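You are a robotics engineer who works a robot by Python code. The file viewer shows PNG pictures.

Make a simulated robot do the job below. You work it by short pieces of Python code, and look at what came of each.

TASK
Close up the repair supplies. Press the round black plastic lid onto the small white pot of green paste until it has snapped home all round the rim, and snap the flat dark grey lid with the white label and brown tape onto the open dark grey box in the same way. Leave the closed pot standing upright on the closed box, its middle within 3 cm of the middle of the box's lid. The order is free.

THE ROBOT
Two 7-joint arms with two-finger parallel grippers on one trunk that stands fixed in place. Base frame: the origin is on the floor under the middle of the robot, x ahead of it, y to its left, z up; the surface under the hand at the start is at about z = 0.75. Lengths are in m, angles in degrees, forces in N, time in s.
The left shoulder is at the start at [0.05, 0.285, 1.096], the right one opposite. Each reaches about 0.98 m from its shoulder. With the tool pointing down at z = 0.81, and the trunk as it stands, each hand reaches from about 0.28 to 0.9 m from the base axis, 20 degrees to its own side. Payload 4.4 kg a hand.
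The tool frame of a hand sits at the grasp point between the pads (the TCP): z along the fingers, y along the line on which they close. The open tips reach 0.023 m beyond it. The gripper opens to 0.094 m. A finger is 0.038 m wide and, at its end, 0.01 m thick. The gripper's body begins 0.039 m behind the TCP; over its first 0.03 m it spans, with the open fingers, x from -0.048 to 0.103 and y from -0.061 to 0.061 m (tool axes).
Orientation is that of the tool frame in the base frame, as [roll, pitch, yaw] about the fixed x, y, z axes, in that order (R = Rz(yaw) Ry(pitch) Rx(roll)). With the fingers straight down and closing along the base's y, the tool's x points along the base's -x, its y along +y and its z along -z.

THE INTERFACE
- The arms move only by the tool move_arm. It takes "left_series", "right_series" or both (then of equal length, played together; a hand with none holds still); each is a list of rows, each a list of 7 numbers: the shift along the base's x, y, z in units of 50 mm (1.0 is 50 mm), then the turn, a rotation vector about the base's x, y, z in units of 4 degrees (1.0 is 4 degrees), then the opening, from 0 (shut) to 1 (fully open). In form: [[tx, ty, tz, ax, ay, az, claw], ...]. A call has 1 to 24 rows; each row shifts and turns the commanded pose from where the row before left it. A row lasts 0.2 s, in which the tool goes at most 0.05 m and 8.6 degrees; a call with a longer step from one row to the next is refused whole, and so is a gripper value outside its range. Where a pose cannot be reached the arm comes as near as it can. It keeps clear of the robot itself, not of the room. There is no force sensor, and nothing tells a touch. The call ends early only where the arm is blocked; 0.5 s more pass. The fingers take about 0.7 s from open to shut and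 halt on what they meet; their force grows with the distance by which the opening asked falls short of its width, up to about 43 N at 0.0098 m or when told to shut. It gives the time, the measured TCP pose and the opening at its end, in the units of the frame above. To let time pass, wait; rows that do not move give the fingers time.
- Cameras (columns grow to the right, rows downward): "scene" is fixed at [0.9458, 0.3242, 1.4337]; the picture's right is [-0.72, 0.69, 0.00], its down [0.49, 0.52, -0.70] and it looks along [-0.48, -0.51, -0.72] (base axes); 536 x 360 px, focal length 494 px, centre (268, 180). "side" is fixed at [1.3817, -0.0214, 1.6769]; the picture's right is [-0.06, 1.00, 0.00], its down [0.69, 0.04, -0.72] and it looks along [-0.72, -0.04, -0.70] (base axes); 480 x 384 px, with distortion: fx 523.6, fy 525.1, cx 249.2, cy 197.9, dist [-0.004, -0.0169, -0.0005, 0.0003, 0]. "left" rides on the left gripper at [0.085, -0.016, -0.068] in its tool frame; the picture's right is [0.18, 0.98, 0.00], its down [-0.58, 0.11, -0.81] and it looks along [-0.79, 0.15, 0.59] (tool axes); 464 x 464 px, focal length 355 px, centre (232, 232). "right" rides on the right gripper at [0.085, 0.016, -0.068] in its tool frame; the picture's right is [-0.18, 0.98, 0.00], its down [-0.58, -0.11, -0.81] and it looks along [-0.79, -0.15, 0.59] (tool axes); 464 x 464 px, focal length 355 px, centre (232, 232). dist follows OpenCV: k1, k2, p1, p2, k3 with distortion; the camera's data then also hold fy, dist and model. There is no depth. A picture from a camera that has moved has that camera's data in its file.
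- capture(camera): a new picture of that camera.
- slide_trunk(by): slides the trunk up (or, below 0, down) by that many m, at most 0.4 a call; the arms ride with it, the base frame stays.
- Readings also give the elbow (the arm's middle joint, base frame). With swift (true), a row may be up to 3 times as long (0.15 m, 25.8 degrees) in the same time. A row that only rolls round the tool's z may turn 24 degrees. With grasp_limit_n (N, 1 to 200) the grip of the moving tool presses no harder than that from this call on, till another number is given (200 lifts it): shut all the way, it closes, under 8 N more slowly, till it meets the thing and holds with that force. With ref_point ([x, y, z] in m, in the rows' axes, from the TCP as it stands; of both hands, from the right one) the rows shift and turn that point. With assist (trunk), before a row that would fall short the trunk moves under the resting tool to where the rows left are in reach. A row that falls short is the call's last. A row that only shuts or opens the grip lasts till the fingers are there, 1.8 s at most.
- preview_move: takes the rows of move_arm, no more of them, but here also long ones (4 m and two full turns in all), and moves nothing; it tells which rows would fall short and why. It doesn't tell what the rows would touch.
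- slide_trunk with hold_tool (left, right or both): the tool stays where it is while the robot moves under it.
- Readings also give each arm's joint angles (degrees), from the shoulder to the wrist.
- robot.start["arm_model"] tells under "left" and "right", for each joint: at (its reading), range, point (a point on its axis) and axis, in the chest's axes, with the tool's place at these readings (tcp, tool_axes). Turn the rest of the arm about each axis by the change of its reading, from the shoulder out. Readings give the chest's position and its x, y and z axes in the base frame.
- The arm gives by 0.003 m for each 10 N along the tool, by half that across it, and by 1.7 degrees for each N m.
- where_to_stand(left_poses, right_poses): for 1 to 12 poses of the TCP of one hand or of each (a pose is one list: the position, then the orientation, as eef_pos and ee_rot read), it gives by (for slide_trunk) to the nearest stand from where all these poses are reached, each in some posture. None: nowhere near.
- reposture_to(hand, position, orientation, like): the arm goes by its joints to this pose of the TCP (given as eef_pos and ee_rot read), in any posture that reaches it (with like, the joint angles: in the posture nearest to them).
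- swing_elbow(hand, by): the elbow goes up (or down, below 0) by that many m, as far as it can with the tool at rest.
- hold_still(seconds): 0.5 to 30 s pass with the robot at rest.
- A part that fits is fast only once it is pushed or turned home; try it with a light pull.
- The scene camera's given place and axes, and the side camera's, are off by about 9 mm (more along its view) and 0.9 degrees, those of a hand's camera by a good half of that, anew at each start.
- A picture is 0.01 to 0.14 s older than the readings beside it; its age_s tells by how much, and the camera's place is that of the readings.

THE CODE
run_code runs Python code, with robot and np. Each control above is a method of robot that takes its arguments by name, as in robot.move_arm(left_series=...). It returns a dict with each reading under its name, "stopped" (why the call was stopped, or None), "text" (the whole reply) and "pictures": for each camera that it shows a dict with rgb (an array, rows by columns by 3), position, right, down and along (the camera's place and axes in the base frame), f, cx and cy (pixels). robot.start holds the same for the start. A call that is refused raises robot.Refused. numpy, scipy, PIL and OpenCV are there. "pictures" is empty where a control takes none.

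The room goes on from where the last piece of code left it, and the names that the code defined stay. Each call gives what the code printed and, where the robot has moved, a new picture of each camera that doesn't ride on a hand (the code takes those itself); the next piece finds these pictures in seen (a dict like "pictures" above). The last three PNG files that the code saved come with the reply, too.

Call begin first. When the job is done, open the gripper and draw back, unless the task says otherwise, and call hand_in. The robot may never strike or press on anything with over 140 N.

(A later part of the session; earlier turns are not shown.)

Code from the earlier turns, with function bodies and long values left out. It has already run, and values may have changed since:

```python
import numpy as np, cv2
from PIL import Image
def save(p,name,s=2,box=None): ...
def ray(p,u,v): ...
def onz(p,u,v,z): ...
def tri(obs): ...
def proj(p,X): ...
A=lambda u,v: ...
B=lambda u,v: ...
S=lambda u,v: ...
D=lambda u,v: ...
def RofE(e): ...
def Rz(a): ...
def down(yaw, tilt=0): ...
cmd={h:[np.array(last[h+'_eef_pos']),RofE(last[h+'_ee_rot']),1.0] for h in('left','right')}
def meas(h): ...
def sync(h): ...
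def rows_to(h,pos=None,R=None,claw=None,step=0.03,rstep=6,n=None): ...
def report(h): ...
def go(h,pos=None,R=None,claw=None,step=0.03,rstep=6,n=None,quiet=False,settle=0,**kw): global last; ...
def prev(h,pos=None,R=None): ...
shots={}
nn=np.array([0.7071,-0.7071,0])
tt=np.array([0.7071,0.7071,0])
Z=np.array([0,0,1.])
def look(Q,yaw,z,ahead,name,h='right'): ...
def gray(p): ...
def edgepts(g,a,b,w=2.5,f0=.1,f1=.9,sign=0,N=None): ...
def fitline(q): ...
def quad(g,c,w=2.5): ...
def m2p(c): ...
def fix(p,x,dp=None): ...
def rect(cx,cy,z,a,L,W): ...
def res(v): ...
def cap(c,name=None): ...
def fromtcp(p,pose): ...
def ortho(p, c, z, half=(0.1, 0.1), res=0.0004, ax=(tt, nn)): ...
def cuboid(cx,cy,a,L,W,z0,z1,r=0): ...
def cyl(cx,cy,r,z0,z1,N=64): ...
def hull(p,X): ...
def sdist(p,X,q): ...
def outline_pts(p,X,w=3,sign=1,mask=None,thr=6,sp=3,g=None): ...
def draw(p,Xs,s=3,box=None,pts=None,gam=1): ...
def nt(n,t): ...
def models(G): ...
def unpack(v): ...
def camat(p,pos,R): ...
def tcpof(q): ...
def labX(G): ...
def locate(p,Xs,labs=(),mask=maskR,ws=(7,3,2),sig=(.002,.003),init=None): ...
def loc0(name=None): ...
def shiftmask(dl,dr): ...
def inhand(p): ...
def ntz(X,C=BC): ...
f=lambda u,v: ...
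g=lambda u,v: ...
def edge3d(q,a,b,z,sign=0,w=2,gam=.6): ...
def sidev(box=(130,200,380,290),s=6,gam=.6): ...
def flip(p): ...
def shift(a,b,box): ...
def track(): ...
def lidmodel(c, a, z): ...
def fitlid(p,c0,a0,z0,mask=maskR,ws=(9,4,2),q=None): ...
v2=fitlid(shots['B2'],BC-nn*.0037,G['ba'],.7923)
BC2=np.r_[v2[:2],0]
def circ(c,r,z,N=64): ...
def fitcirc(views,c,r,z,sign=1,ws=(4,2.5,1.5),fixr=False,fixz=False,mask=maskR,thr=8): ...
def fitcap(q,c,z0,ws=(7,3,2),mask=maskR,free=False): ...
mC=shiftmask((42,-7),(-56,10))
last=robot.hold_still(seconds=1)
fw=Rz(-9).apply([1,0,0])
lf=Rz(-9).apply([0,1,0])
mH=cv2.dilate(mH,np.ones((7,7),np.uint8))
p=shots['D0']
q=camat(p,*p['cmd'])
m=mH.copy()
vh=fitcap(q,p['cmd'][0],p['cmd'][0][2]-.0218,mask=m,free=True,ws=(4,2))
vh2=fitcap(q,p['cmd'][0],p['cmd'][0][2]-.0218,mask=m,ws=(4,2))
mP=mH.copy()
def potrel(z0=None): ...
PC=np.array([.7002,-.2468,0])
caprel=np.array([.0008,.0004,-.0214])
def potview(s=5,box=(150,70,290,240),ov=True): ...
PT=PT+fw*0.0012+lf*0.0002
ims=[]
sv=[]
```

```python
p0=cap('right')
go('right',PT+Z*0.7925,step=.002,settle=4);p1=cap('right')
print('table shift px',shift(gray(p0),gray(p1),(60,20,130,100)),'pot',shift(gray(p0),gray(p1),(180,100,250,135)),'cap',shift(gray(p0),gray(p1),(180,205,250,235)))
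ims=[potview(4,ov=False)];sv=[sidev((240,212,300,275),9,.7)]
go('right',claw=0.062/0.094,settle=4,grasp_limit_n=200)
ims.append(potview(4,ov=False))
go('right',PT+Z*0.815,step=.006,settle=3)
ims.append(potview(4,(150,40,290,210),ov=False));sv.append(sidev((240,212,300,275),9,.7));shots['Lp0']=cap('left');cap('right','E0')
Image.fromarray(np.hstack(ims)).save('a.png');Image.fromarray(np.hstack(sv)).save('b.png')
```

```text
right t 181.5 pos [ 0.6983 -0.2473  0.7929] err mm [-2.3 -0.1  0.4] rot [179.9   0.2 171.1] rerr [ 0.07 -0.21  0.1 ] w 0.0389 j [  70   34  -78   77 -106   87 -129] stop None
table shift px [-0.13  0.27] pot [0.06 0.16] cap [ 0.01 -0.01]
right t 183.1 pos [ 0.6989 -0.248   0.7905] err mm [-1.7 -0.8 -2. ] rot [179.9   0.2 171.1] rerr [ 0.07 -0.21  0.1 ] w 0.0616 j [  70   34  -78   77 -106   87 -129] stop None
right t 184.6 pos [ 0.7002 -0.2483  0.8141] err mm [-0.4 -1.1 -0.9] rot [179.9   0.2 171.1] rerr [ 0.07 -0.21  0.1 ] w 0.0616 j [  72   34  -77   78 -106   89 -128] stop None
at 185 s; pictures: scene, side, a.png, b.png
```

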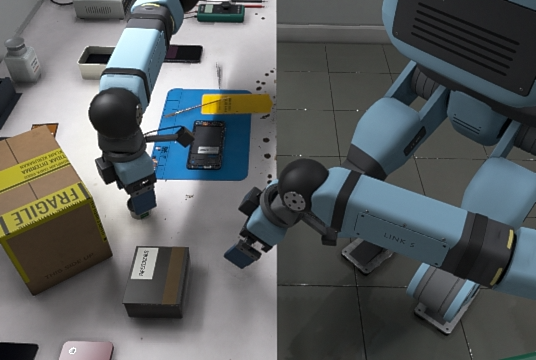

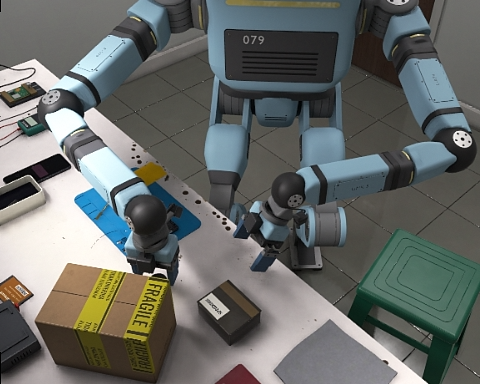

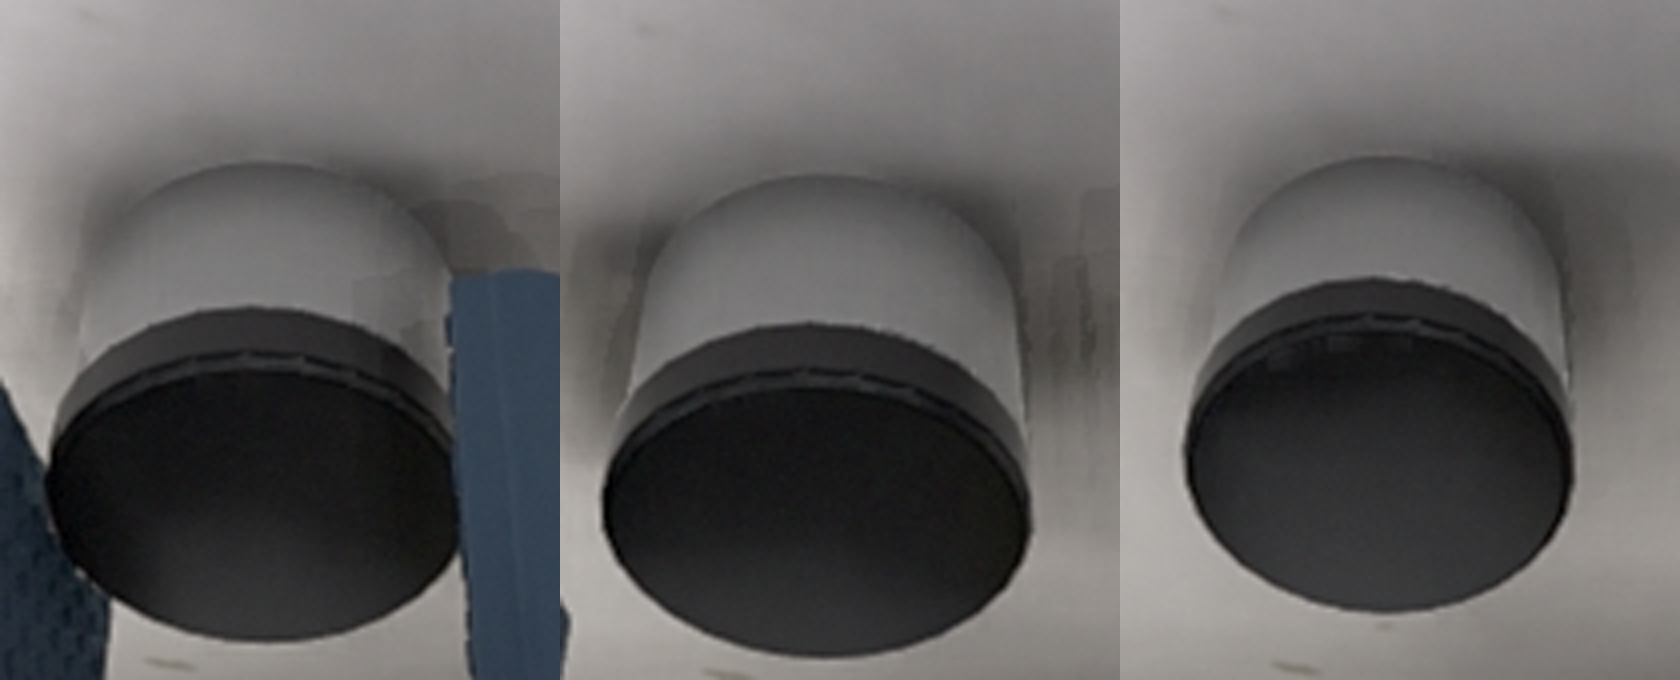

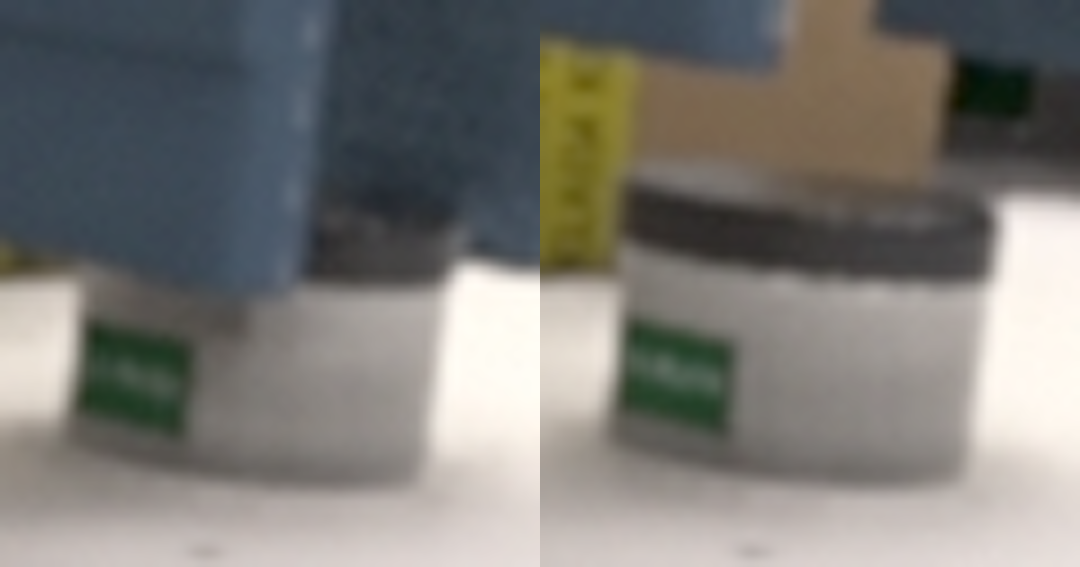

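```python
go('right',claw=0.0,settle=6,grasp_limit_n=200)
assert last['right_grip_width']<0.002
go('right',claw=0.004/0.094,settle=4)
PP=PC+fw*0.0012
go('right',PP+Z*0.803,step=.004,settle=3)
sv=[]
for z in(0.7995,0.794,0.787):
    go('right',PP+Z*z,step=.0015,settle=4);sv.append(sidev((235,212,300,280),6,.7))
go('right',PP+Z*0.815,step=.004,settle=3);sv.append(sidev((235,212,300,280),6,.7));shots['Lp1']=cap('left')
Image.fromarray(np.hstack(sv)).save('b.png')
go('right',PT+Z*0.815,claw=0.062/0.094,settle=6)
p=cap('right','E1')
Image.fromarray(np.hstack([draw(shots[k],[],5,(150,40,290,210),gam=.7) for k in('E0','E1')])).save('a.png')
for k in('E0','E1'):
    p=shots[k];fitcap(camat(p,*p['cmd']),PC,.7728,mask=mC,free=True,ws=(4,2))
a,b=flip(shots['Lp0']),flip(shots['Lp1'])
print('side shifts: cap',shift(a,b,(246,233,293,247)),'label',shift(a,b,(246,246,266,263)))
```

```text
right t 186.8 pos [ 0.7004 -0.2474  0.8141] err mm [-0.2 -0.2 -0.9] rot [179.9   0.2 171.1] rerr [ 0.07 -0.21  0.1 ] w 0.0 j [  72   34  -77   78 -106   89 -128] stop None
right t 188.2 pos [ 0.7004 -0.2474  0.8141] err mm [-0.2 -0.2 -0.9] rot [179.9   0.2 171.1] rerr [ 0.07 -0.21  0.1 ] w 0.0043 j [  72   34  -77   78 -106   89 -128] stop None
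right t 189.7 pos [ 0.7016 -0.2474  0.8032] err mm [ 0.2 -0.4  0.2] rot [179.9   0.2 171.1] rerr [ 0.07 -0.21  0.1 ] w 0.0043 j [  71   34  -78   78 -106   88 -129] stop None
right t 191.2 pos [ 0.7001 -0.2484  0.8001] err mm [-1.3 -1.4  0.6] rot [179.9   0.2 171.1] rerr [ 0.07 -0.21  0.1 ] w 0.0043 j [  71   34  -78   78 -106   88 -129] stop None
right t 192.9 pos [ 0.7002 -0.2482  0.8   ] err mm [-1.2 -1.2  6. ] rot [-179.9    0.4  170.9] rerr [-0.16 -0.38 -0.1 ] w 0.0043 j [  71   34  -78   77 -106   88 -129] stop None
right t 194.9 pos [ 0.6992 -0.2486  0.7995] err mm [-2.2 -1.6 12.5] rot [-179.9    0.4  171. ] rerr [-0.16 -0.38 -0.  ] w 0.0043 j [  71   34  -78   77 -106   88 -129] stop None
right t 197.0 pos [ 0.6997 -0.2476  0.813 ] err mm [-1.7 -0.6 -2. ] rot [-180.     0.1  171.1] rerr [-0.02 -0.1   0.1 ] w 0.0043 j [  72   34  -77   78 -105   89 -128] stop None
right t 199.2 pos [ 0.6993 -0.2481  0.8134] err mm [-1.3 -0.9 -1.6] rot [-180.     0.1  171.1] rerr [-0.02 -0.1   0.1 ] w 0.0622 j [  72   34  -77   78 -105   89 -128] stop None
  cap [ 0.701  -0.2474  0.7729  0.0196] res 0.11 144
  cap [ 0.7016 -0.2461  0.7734  0.0196] res 0.11 144
side shifts: cap [-0.53  0.17] label [-0.44  0.32]
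at 199 s; pictures: scene, side, b.png, a.png
```

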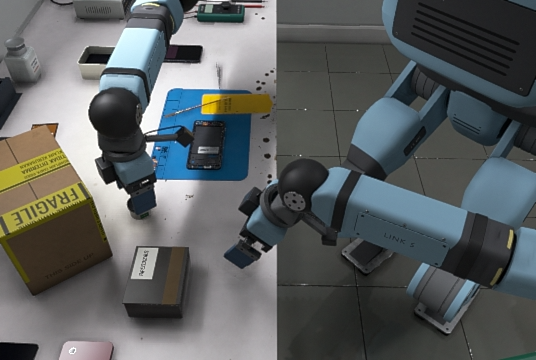

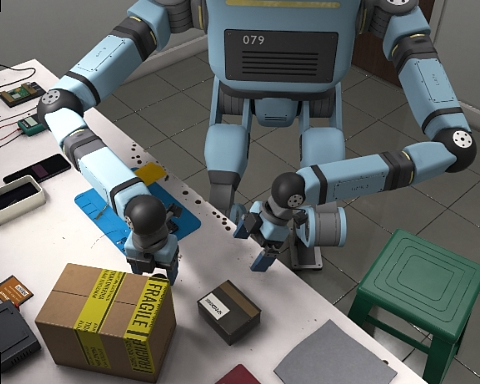

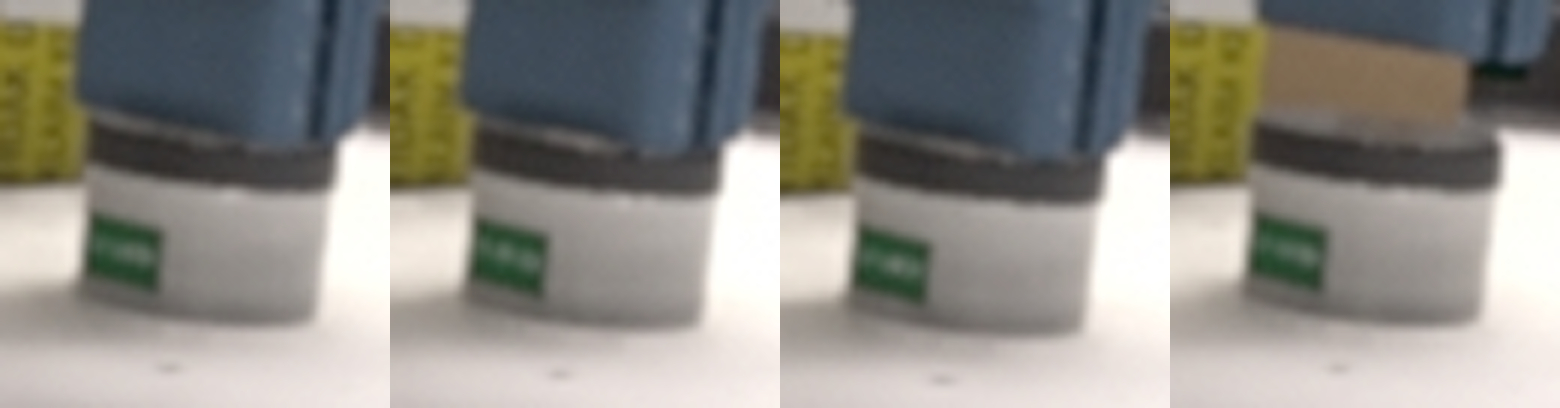

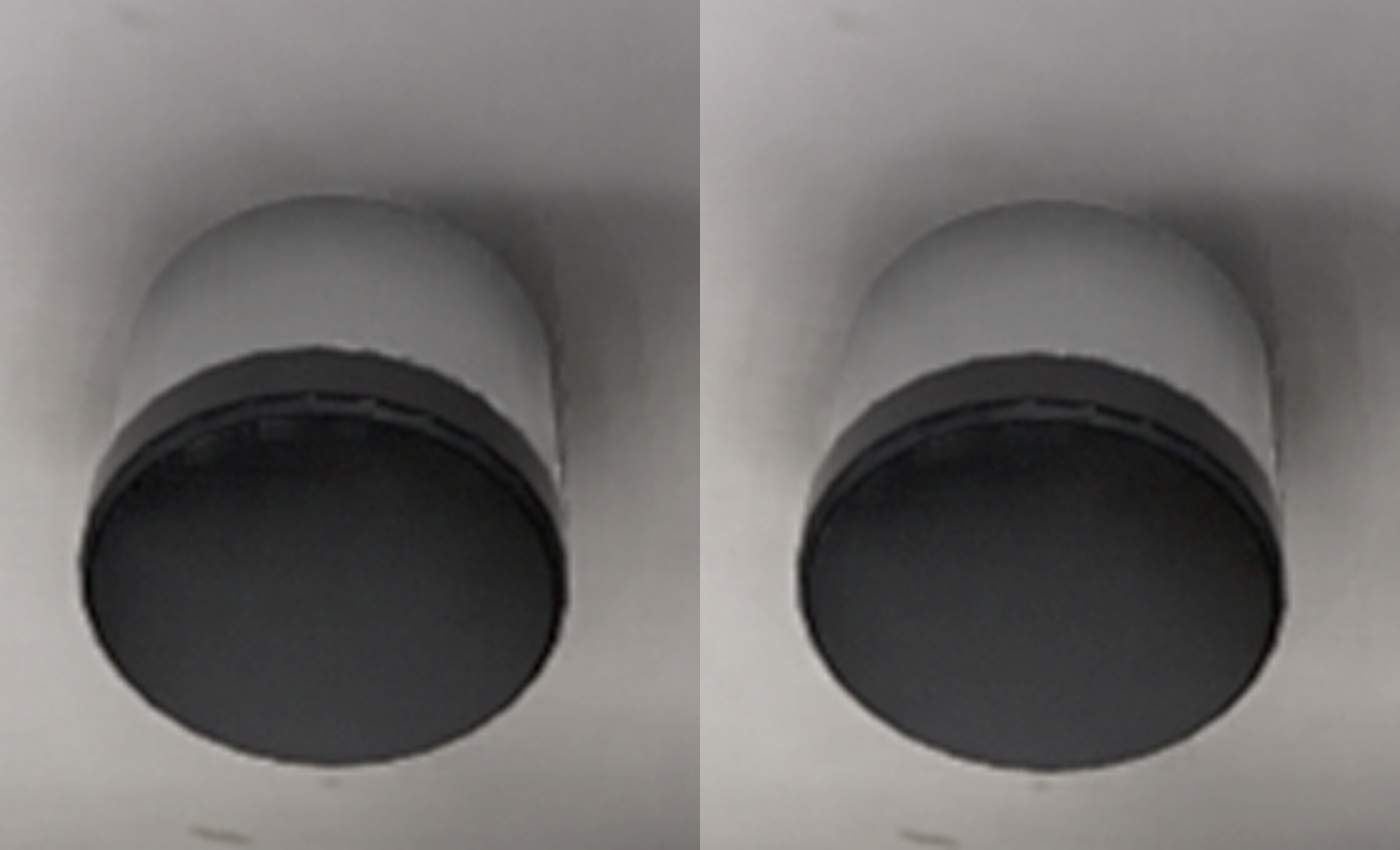

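```python
PG=np.array([.7014,-.2467,0])
go('right',PG+Z*0.797,claw=0.05/0.094,step=.004,settle=4)
go('right',claw=0.0,settle=8,grasp_limit_n=10)
last=robot.hold_still(seconds=.7);print(last['right_grip_width'])
sv=[sidev((235,205,300,280),10,.7)];a=flip(cap('left'));r0=cap('right')
go('right',cmd['right'][0]+Z*0.005,step=.001,settle=4)
sv.append(sidev((235,205,300,280),10,.7));r1=cap('right')
Image.fromarray(np.hstack(sv)).save('b.png')
Image.fromarray(np.hstack([draw(r,[],5,(150,70,290,240),gam=.7) for r in(r0,r1)])).save('a.png')
```

```text
right t 201.1 pos [ 0.7014 -0.2473  0.7955] err mm [ 0.  -0.6 -1.5] rot [-180.     0.1  171.2] rerr [-0.02 -0.1   0.2 ] w 0.0502 j [  71   34  -78   77 -106   87 -129] stop None
right t 204.1 pos [ 0.7014 -0.2473  0.7955] err mm [ 0.  -0.6 -1.5] rot [-180.     0.1  171.1] rerr [-0.02 -0.1   0.1 ] w 0.0387 j [  71   34  -78   77 -106   87 -129] stop None
0.0387
right t 206.7 pos [ 0.7023 -0.2476  0.8005] err mm [ 0.9 -0.9 -1.5] rot [-180.     0.1  171.1] rerr [-0.02 -0.1   0.1 ] w 0.0387 j [  71   34  -78   77 -106   88 -129] stop None
at 207 s; pictures: scene, side, b.png, a.png
```

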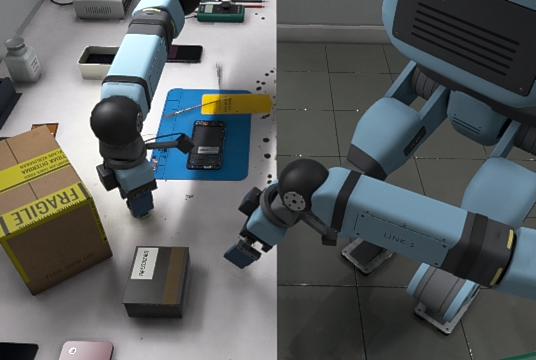

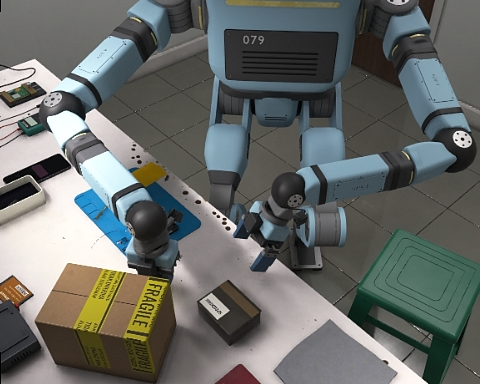

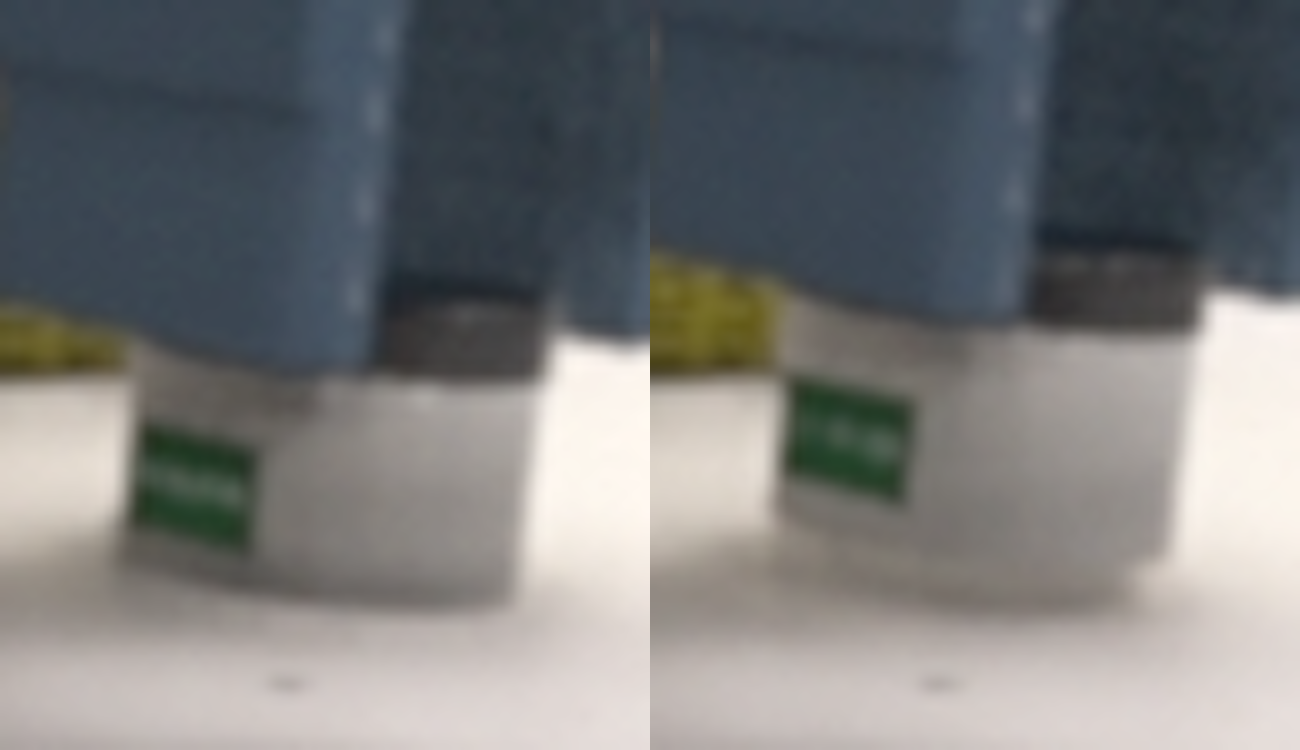

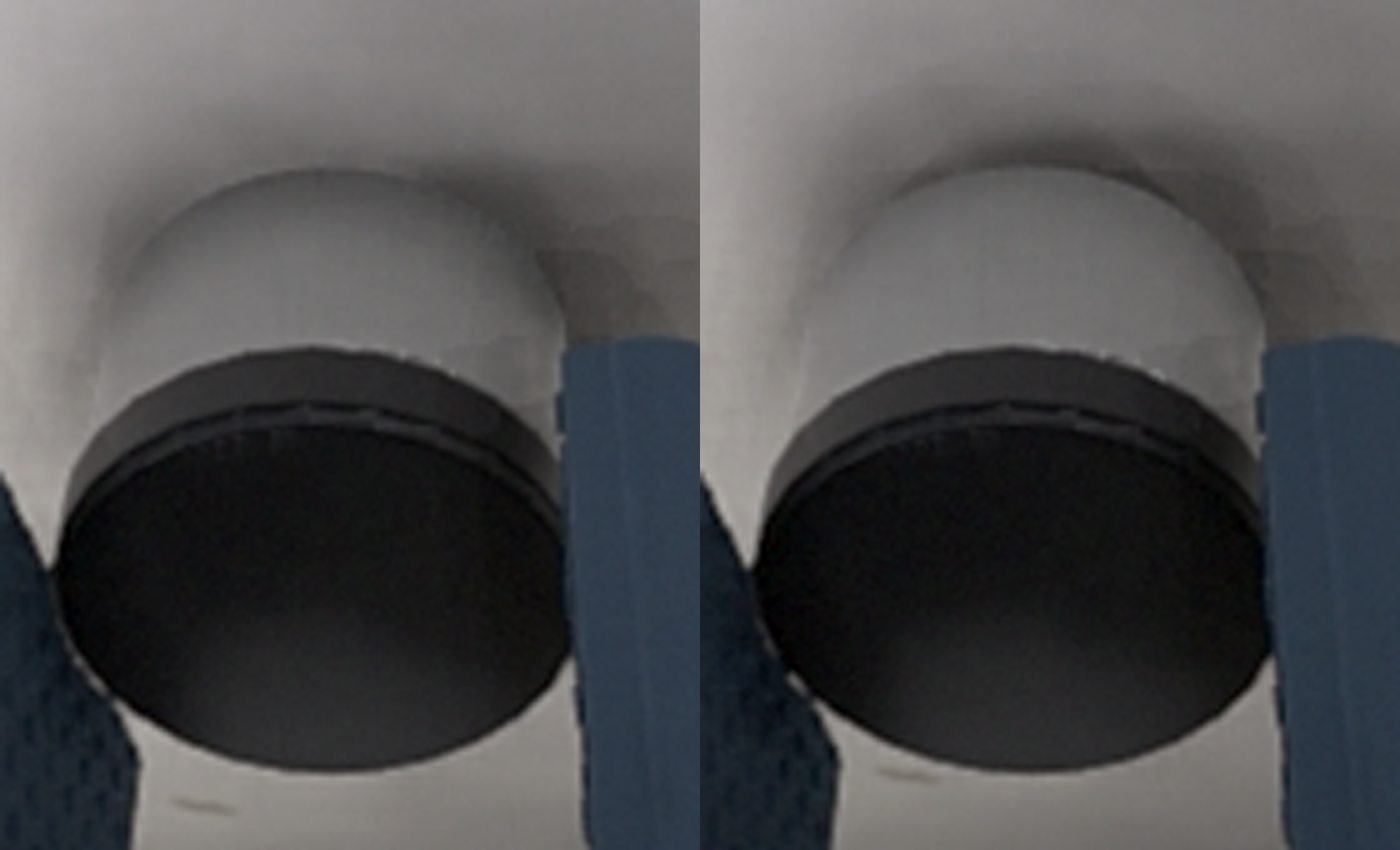

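```python
go('right',PG+Z*0.7968,step=.001,settle=3)
go('right',claw=0.056/0.094,settle=4,grasp_limit_n=200)
go('right',PG+Z*0.781,step=.004,settle=3)
go('right',claw=0.0,settle=10,grasp_limit_n=12)
last=robot.hold_still(seconds=.7);print(last['right_grip_width'])
r0=cap('right')
go('right',PG+Z*0.791,step=.003,settle=3);r1=cap('right')
Image.fromarray(sidev((215,195,320,280),8,.7)).save('b.png')
go('left',0.33*nn+0.478*tt+Z*0.81,down(-45,30),step=.025)
go('right',PG+Z*0.845,step=.008,settle=3);r2=cap('right')
Image.fromarray(np.hstack([draw(r,[],3,(120,100,320,300),gam=.7) for r in(r0,r1,r2)])).save('a.png')
```

```text
right t 208.6 pos [ 0.7001 -0.2475  0.7942] err mm [-1.3 -0.8 -2.6] rot [-180.     0.1  171.2] rerr [-0.02 -0.1   0.2 ] w 0.0387 j [  71   34  -78   77 -106   87 -129] stop None
right t 210.2 pos [ 0.702  -0.2467  0.7948] err mm [ 0.6  0.  -2. ] rot [-180.     0.1  171.2] rerr [-0.02 -0.1   0.2 ] w 0.0558 j [  70   34  -78   77 -106   87 -129] stop None
right t 211.7 pos [ 0.7001 -0.2461  0.7802] err mm [-1.3  0.6 -0.8] rot [-180.     0.1  171.2] rerr [-0.02 -0.1   0.2 ] w 0.0558 j [  70   33  -78   76 -107   86 -129] stop None
right t 215.3 pos [ 0.7    -0.2462  0.7802] err mm [-1.4  0.5 -0.8] rot [-180.     0.1  171.2] rerr [-0.02 -0.1   0.2 ] w 0.0392 j [  70   33  -78   76 -107   86 -129] stop None
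0.0392
right t 217.5 pos [ 0.7018 -0.2468  0.7892] err mm [ 0.4 -0.1 -1.8] rot [-180.     0.1  171.2] rerr [-0.02 -0.1   0.2 ] w 0.0392 j [  70   33  -78   77 -106   87 -129] stop None
left t 219.5 pos [0.5732 0.104  0.8127] err mm [ 1.9 -0.7  2.7] rot [-179.6   30.   135.1] rerr [-0.25  0.24 -0.1 ] w 0.0941 j [ 65  38 -80 110  56 -64  28] stop None
right t 221.7 pos [ 0.7004 -0.2482  0.8421] err mm [-1.  -1.5 -2.9] rot [-180.     0.1  171.1] rerr [-0.02 -0.1   0.1 ] w 0.0392 j [  74   34  -77   79 -104   91 -128] stop None
at 222 s; pictures: scene, side, b.png, a.png
```

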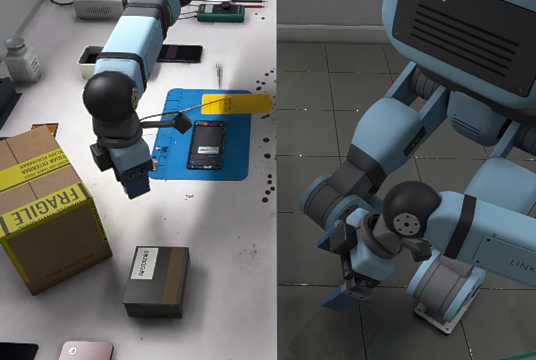

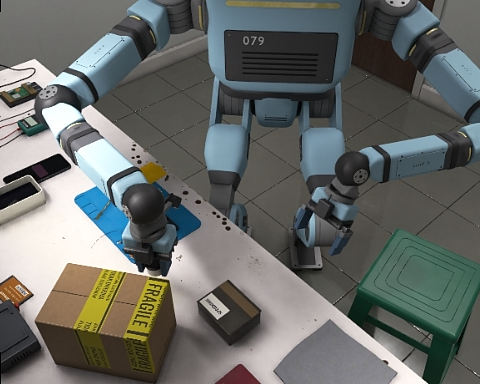

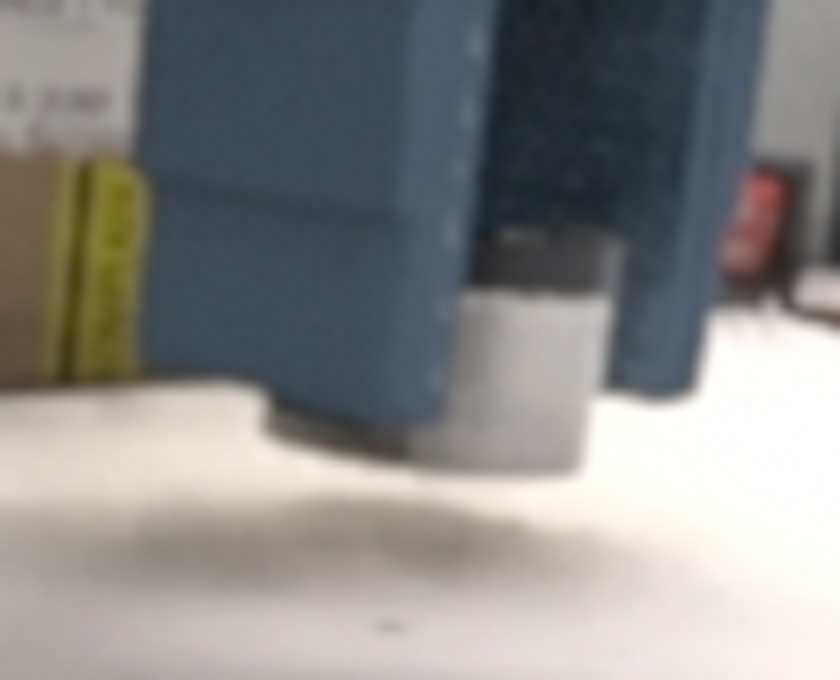

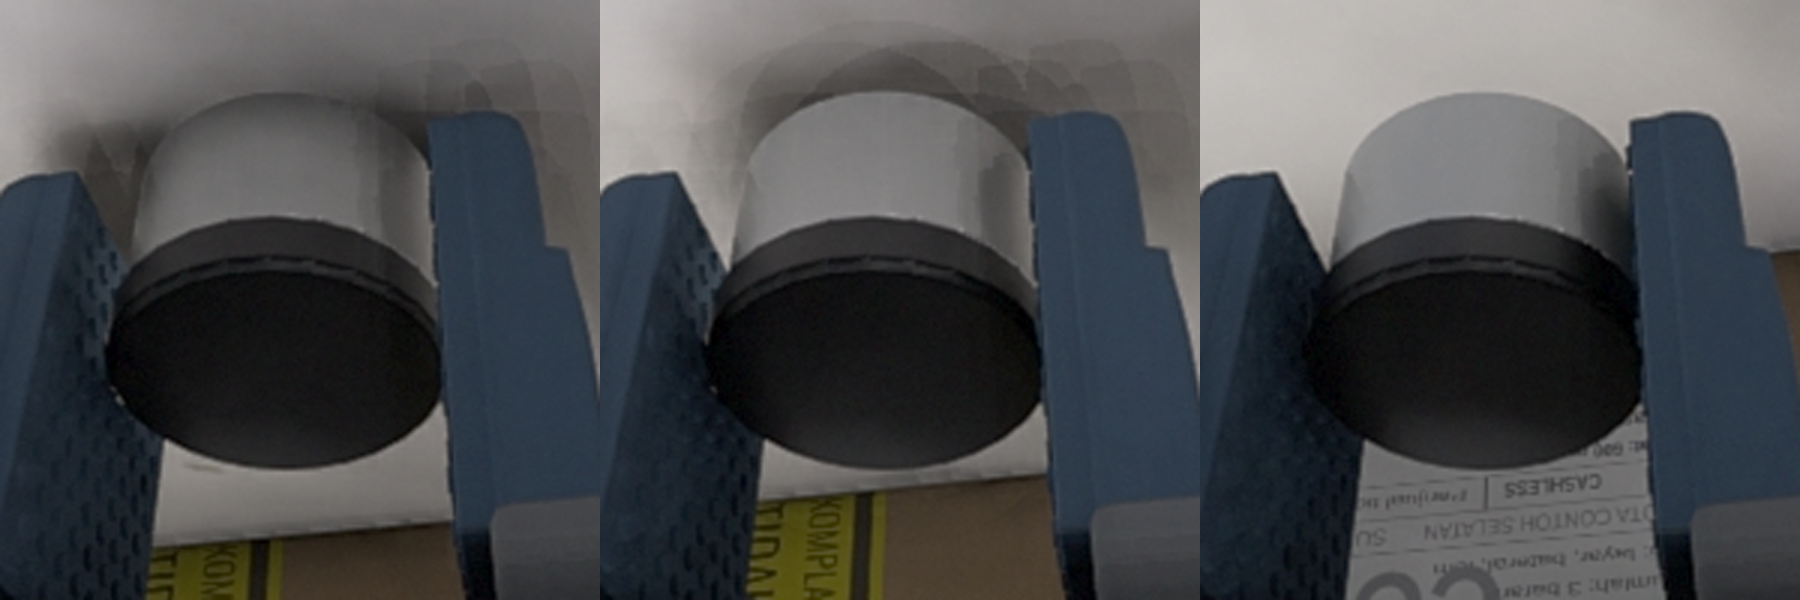

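```python
go('right',[0.695,-0.085,0.845],step=.014,settle=1)
go('right',BC2+Z*0.845,step=.012,settle=3)
p=cap('right','F0');q=camat(p,*p['cmd'])
Image.fromarray(draw(q,lidmodel(v2[:2],v2[2],.7935),2.5,gam=.7)).save('a.png')
go('left',0.40*nn+0.478*tt+Z*0.80,down(-45,33),step=.02,settle=3)
Image.fromarray(sidev((130,170,380,330),5,.7)).save('b.png')
```

```text
right t 224.5 pos [ 0.6952 -0.0856  0.8427] err mm [ 0.2 -0.6 -2.3] rot [-179.9    0.1  171.2] rerr [-0.11 -0.08  0.2 ] w 0.0392 j [  74   18  -78   74 -106   93 -118] stop None
right t 226.6 pos [ 0.7682 -0.0889  0.8421] err mm [-0.7  0.6 -2.9] rot [-180.     0.1  171.2] rerr [-0.02 -0.1   0.2 ] w 0.0392 j [  77   10  -78   54 -106   90 -129] stop None
left t 228.1 pos [0.6229 0.0539 0.8024] err mm [ 2.1 -1.3  2.4] rot [-179.5   33.1  135.1] rerr [-0.37  0.23 -0.17] w 0.0941 j [ 64  30 -79  99  55 -60  26] stop None
at 228 s; pictures: scene, side, a.png, b.png
```

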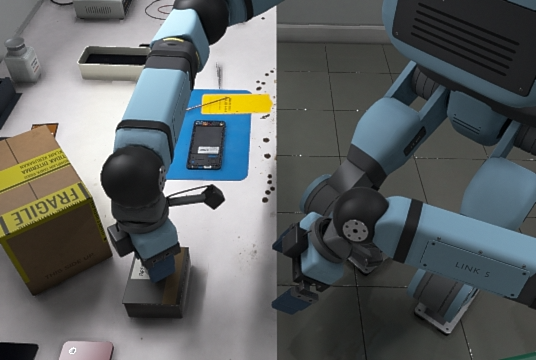

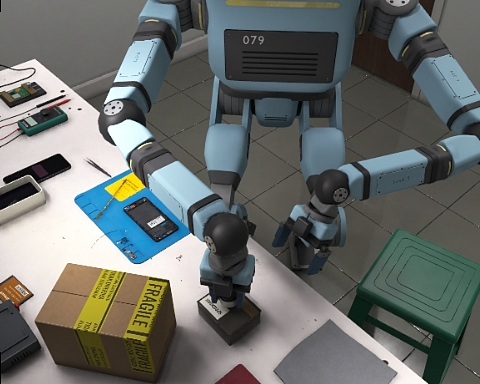

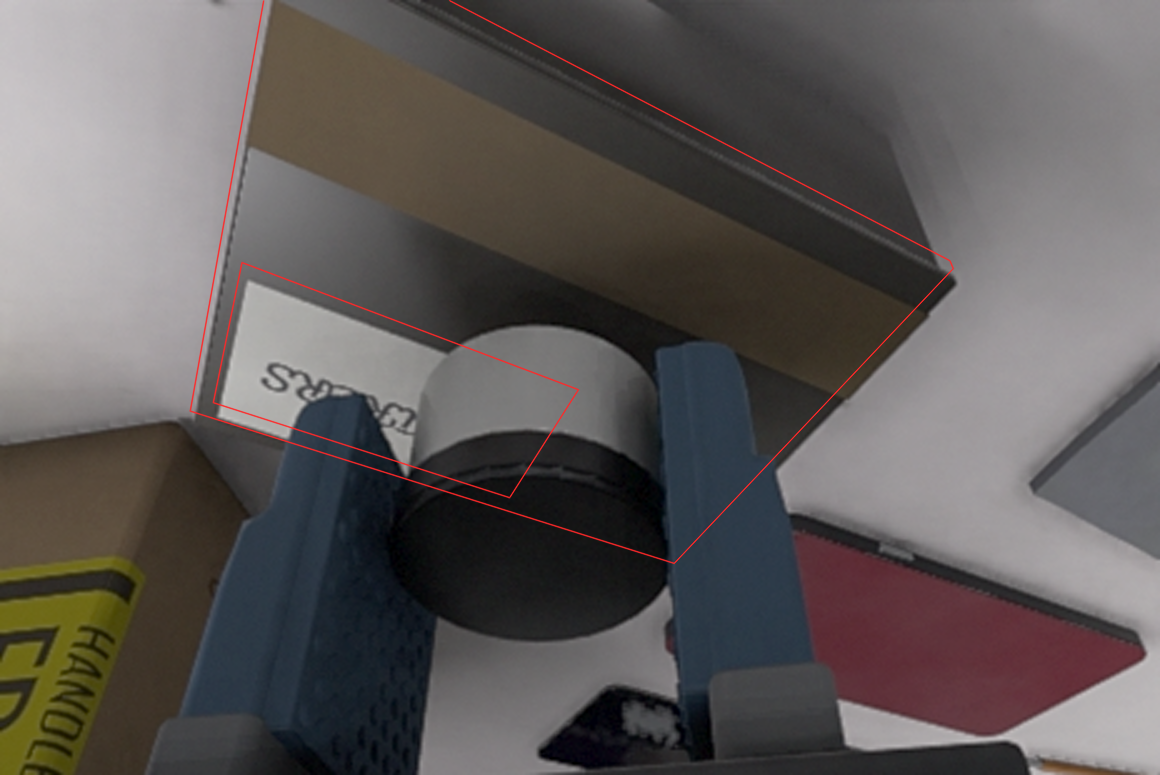

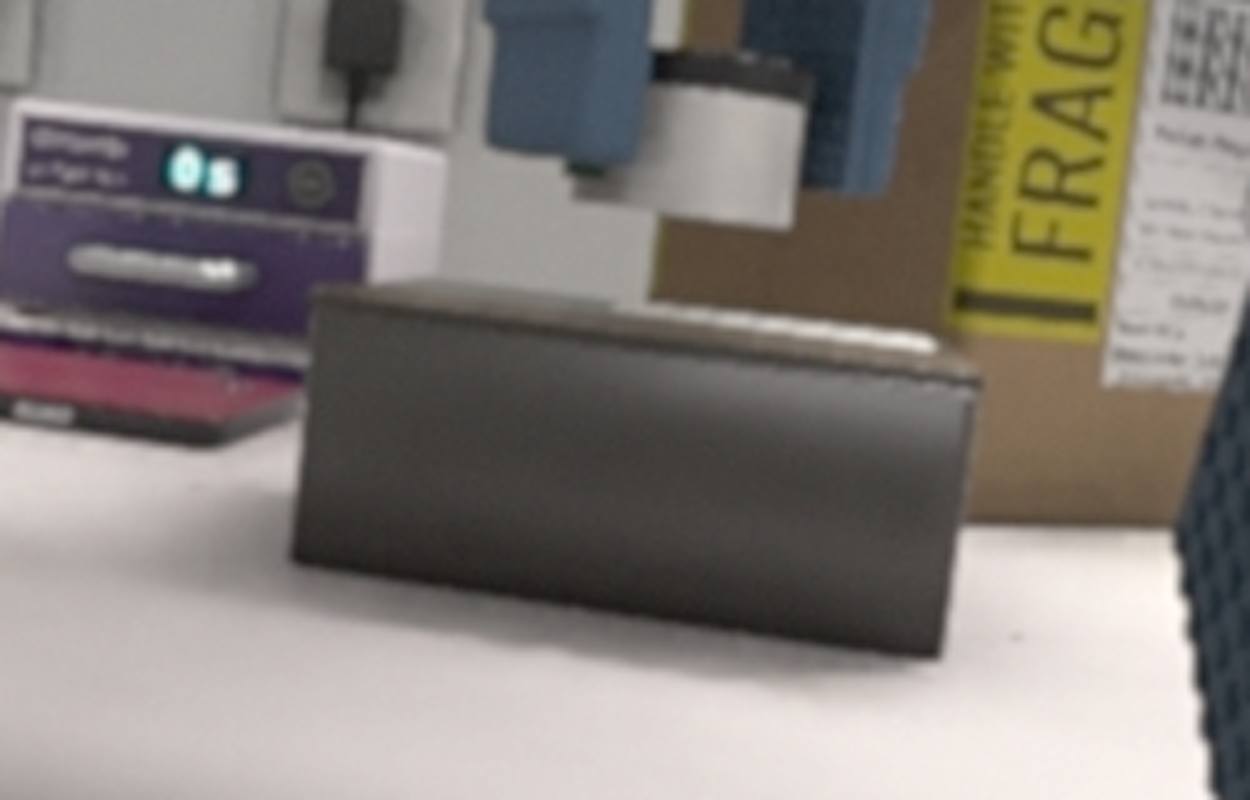

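```python
BF=BC2+fw*0.0012+lf*0.0012;sv=[]
for z in(0.830,0.8265,0.8245,0.823):
    go('right',BF+Z*z,step=.003,settle=4);sv.append(sidev((210,190,340,250),6,.7))
Image.fromarray(np.vstack([np.hstack(sv[:2]),np.hstack(sv[2:])])).save('b.png')
```

```text
right t 230.2 pos [ 0.7714 -0.0893  0.8283] err mm [ 1.1 -0.8 -1.7] rot [-180.     0.1  171.2] rerr [-0.02 -0.1   0.2 ] w 0.0392 j [  76   10  -78   52 -106   89 -130] stop None
right t 231.5 pos [ 0.7697 -0.0882  0.8249] err mm [-0.6  0.3 -1.6] rot [-180.     0.1  171.2] rerr [-0.02 -0.1   0.2 ] w 0.0392 j [  76   10  -79   52 -106   89 -130] stop None
right t 232.6 pos [ 0.7708 -0.0873  0.8244] err mm [ 0.5  1.2 -0.1] rot [-180.     0.2  171.2] rerr [-0.03 -0.2   0.2 ] w 0.0392 j [  76   10  -79   52 -106   88 -130] stop None
right t 233.7 pos [ 0.7711 -0.0875  0.8242] err mm [0.8 1.  1.2] rot [-180.     0.2  171.2] rerr [-0.03 -0.2   0.2 ] w 0.0392 j [  76   10  -79   52 -106   88 -130] stop None
at 234 s; pictures: scene, side, b.png
```

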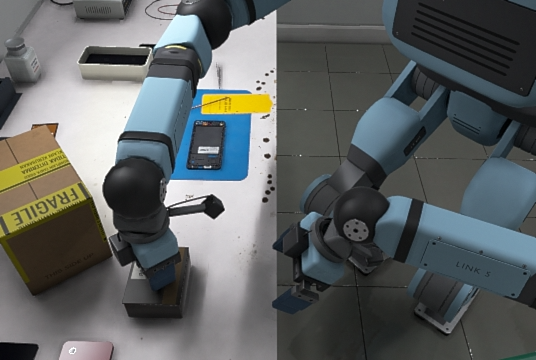

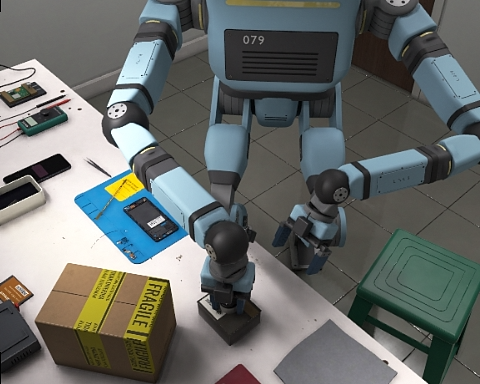

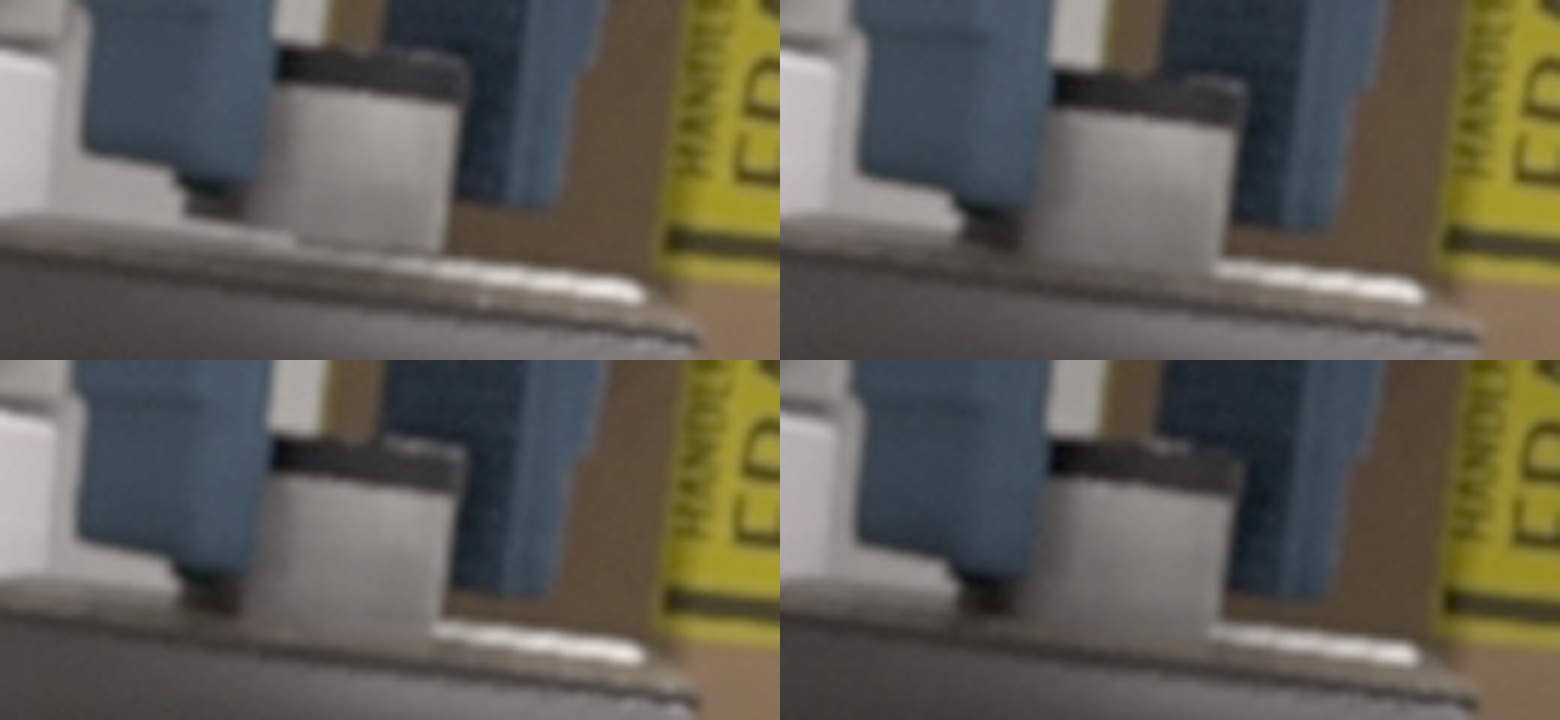

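```python
go('right',BF+Z*0.825,settle=2)
go('right',claw=0.06/0.094,settle=4,grasp_limit_n=200)
go('right',claw=1.0,settle=3)
go('right',BF+Z*0.875,step=.008,settle=1)
go('right',BF-fw*0.04+Z*0.90,step=.015,settle=3)
p=cap('right','Z0');q=camat(p,*p['cmd'])
Image.fromarray(sidev((130,170,380,330),5,.7)).save('b.png')
Image.fromarray(draw(q,[],3,gam=.7)).save('a.png')
```

```text
right t 234.4 pos [ 0.771  -0.0874  0.8243] err mm [ 0.7  1.1 -0.7] rot [-180.     0.2  171.2] rerr [-0.03 -0.2   0.2 ] w 0.0392 j [  76   10  -79   52 -106   88 -130] stop None
right t 236.0 pos [ 0.7699 -0.088   0.8226] err mm [-0.4  0.5 -2.4] rot [-180.     0.2  171.2] rerr [-0.03 -0.2   0.2 ] w 0.0603 j [  76   10  -79   52 -106   88 -130] stop None
right t 237.4 pos [ 0.7699 -0.0879  0.8226] err mm [-0.4  0.6 -2.4] rot [-180.     0.2  171.2] rerr [-0.03 -0.2   0.2 ] w 0.0939 j [  76   10  -79   52 -106   88 -130] stop None
right t 239.2 pos [ 0.7694 -0.0886  0.8736] err mm [-0.9 -0.1 -1.4] rot [-180.     0.2  171.2] rerr [-0.03 -0.2   0.2 ] w 0.0939 j [  80   11  -78   54 -105   92 -129] stop None
right t 240.6 pos [ 0.7286 -0.0816  0.898 ] err mm [-2.2  0.6 -2. ] rot [-180.     0.2  171.2] rerr [-0.03 -0.2   0.2 ] w 0.0939 j [  79   15  -76   66 -105   96 -122] stop None
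at 241 s; pictures: scene, side, b.png, a.png
```

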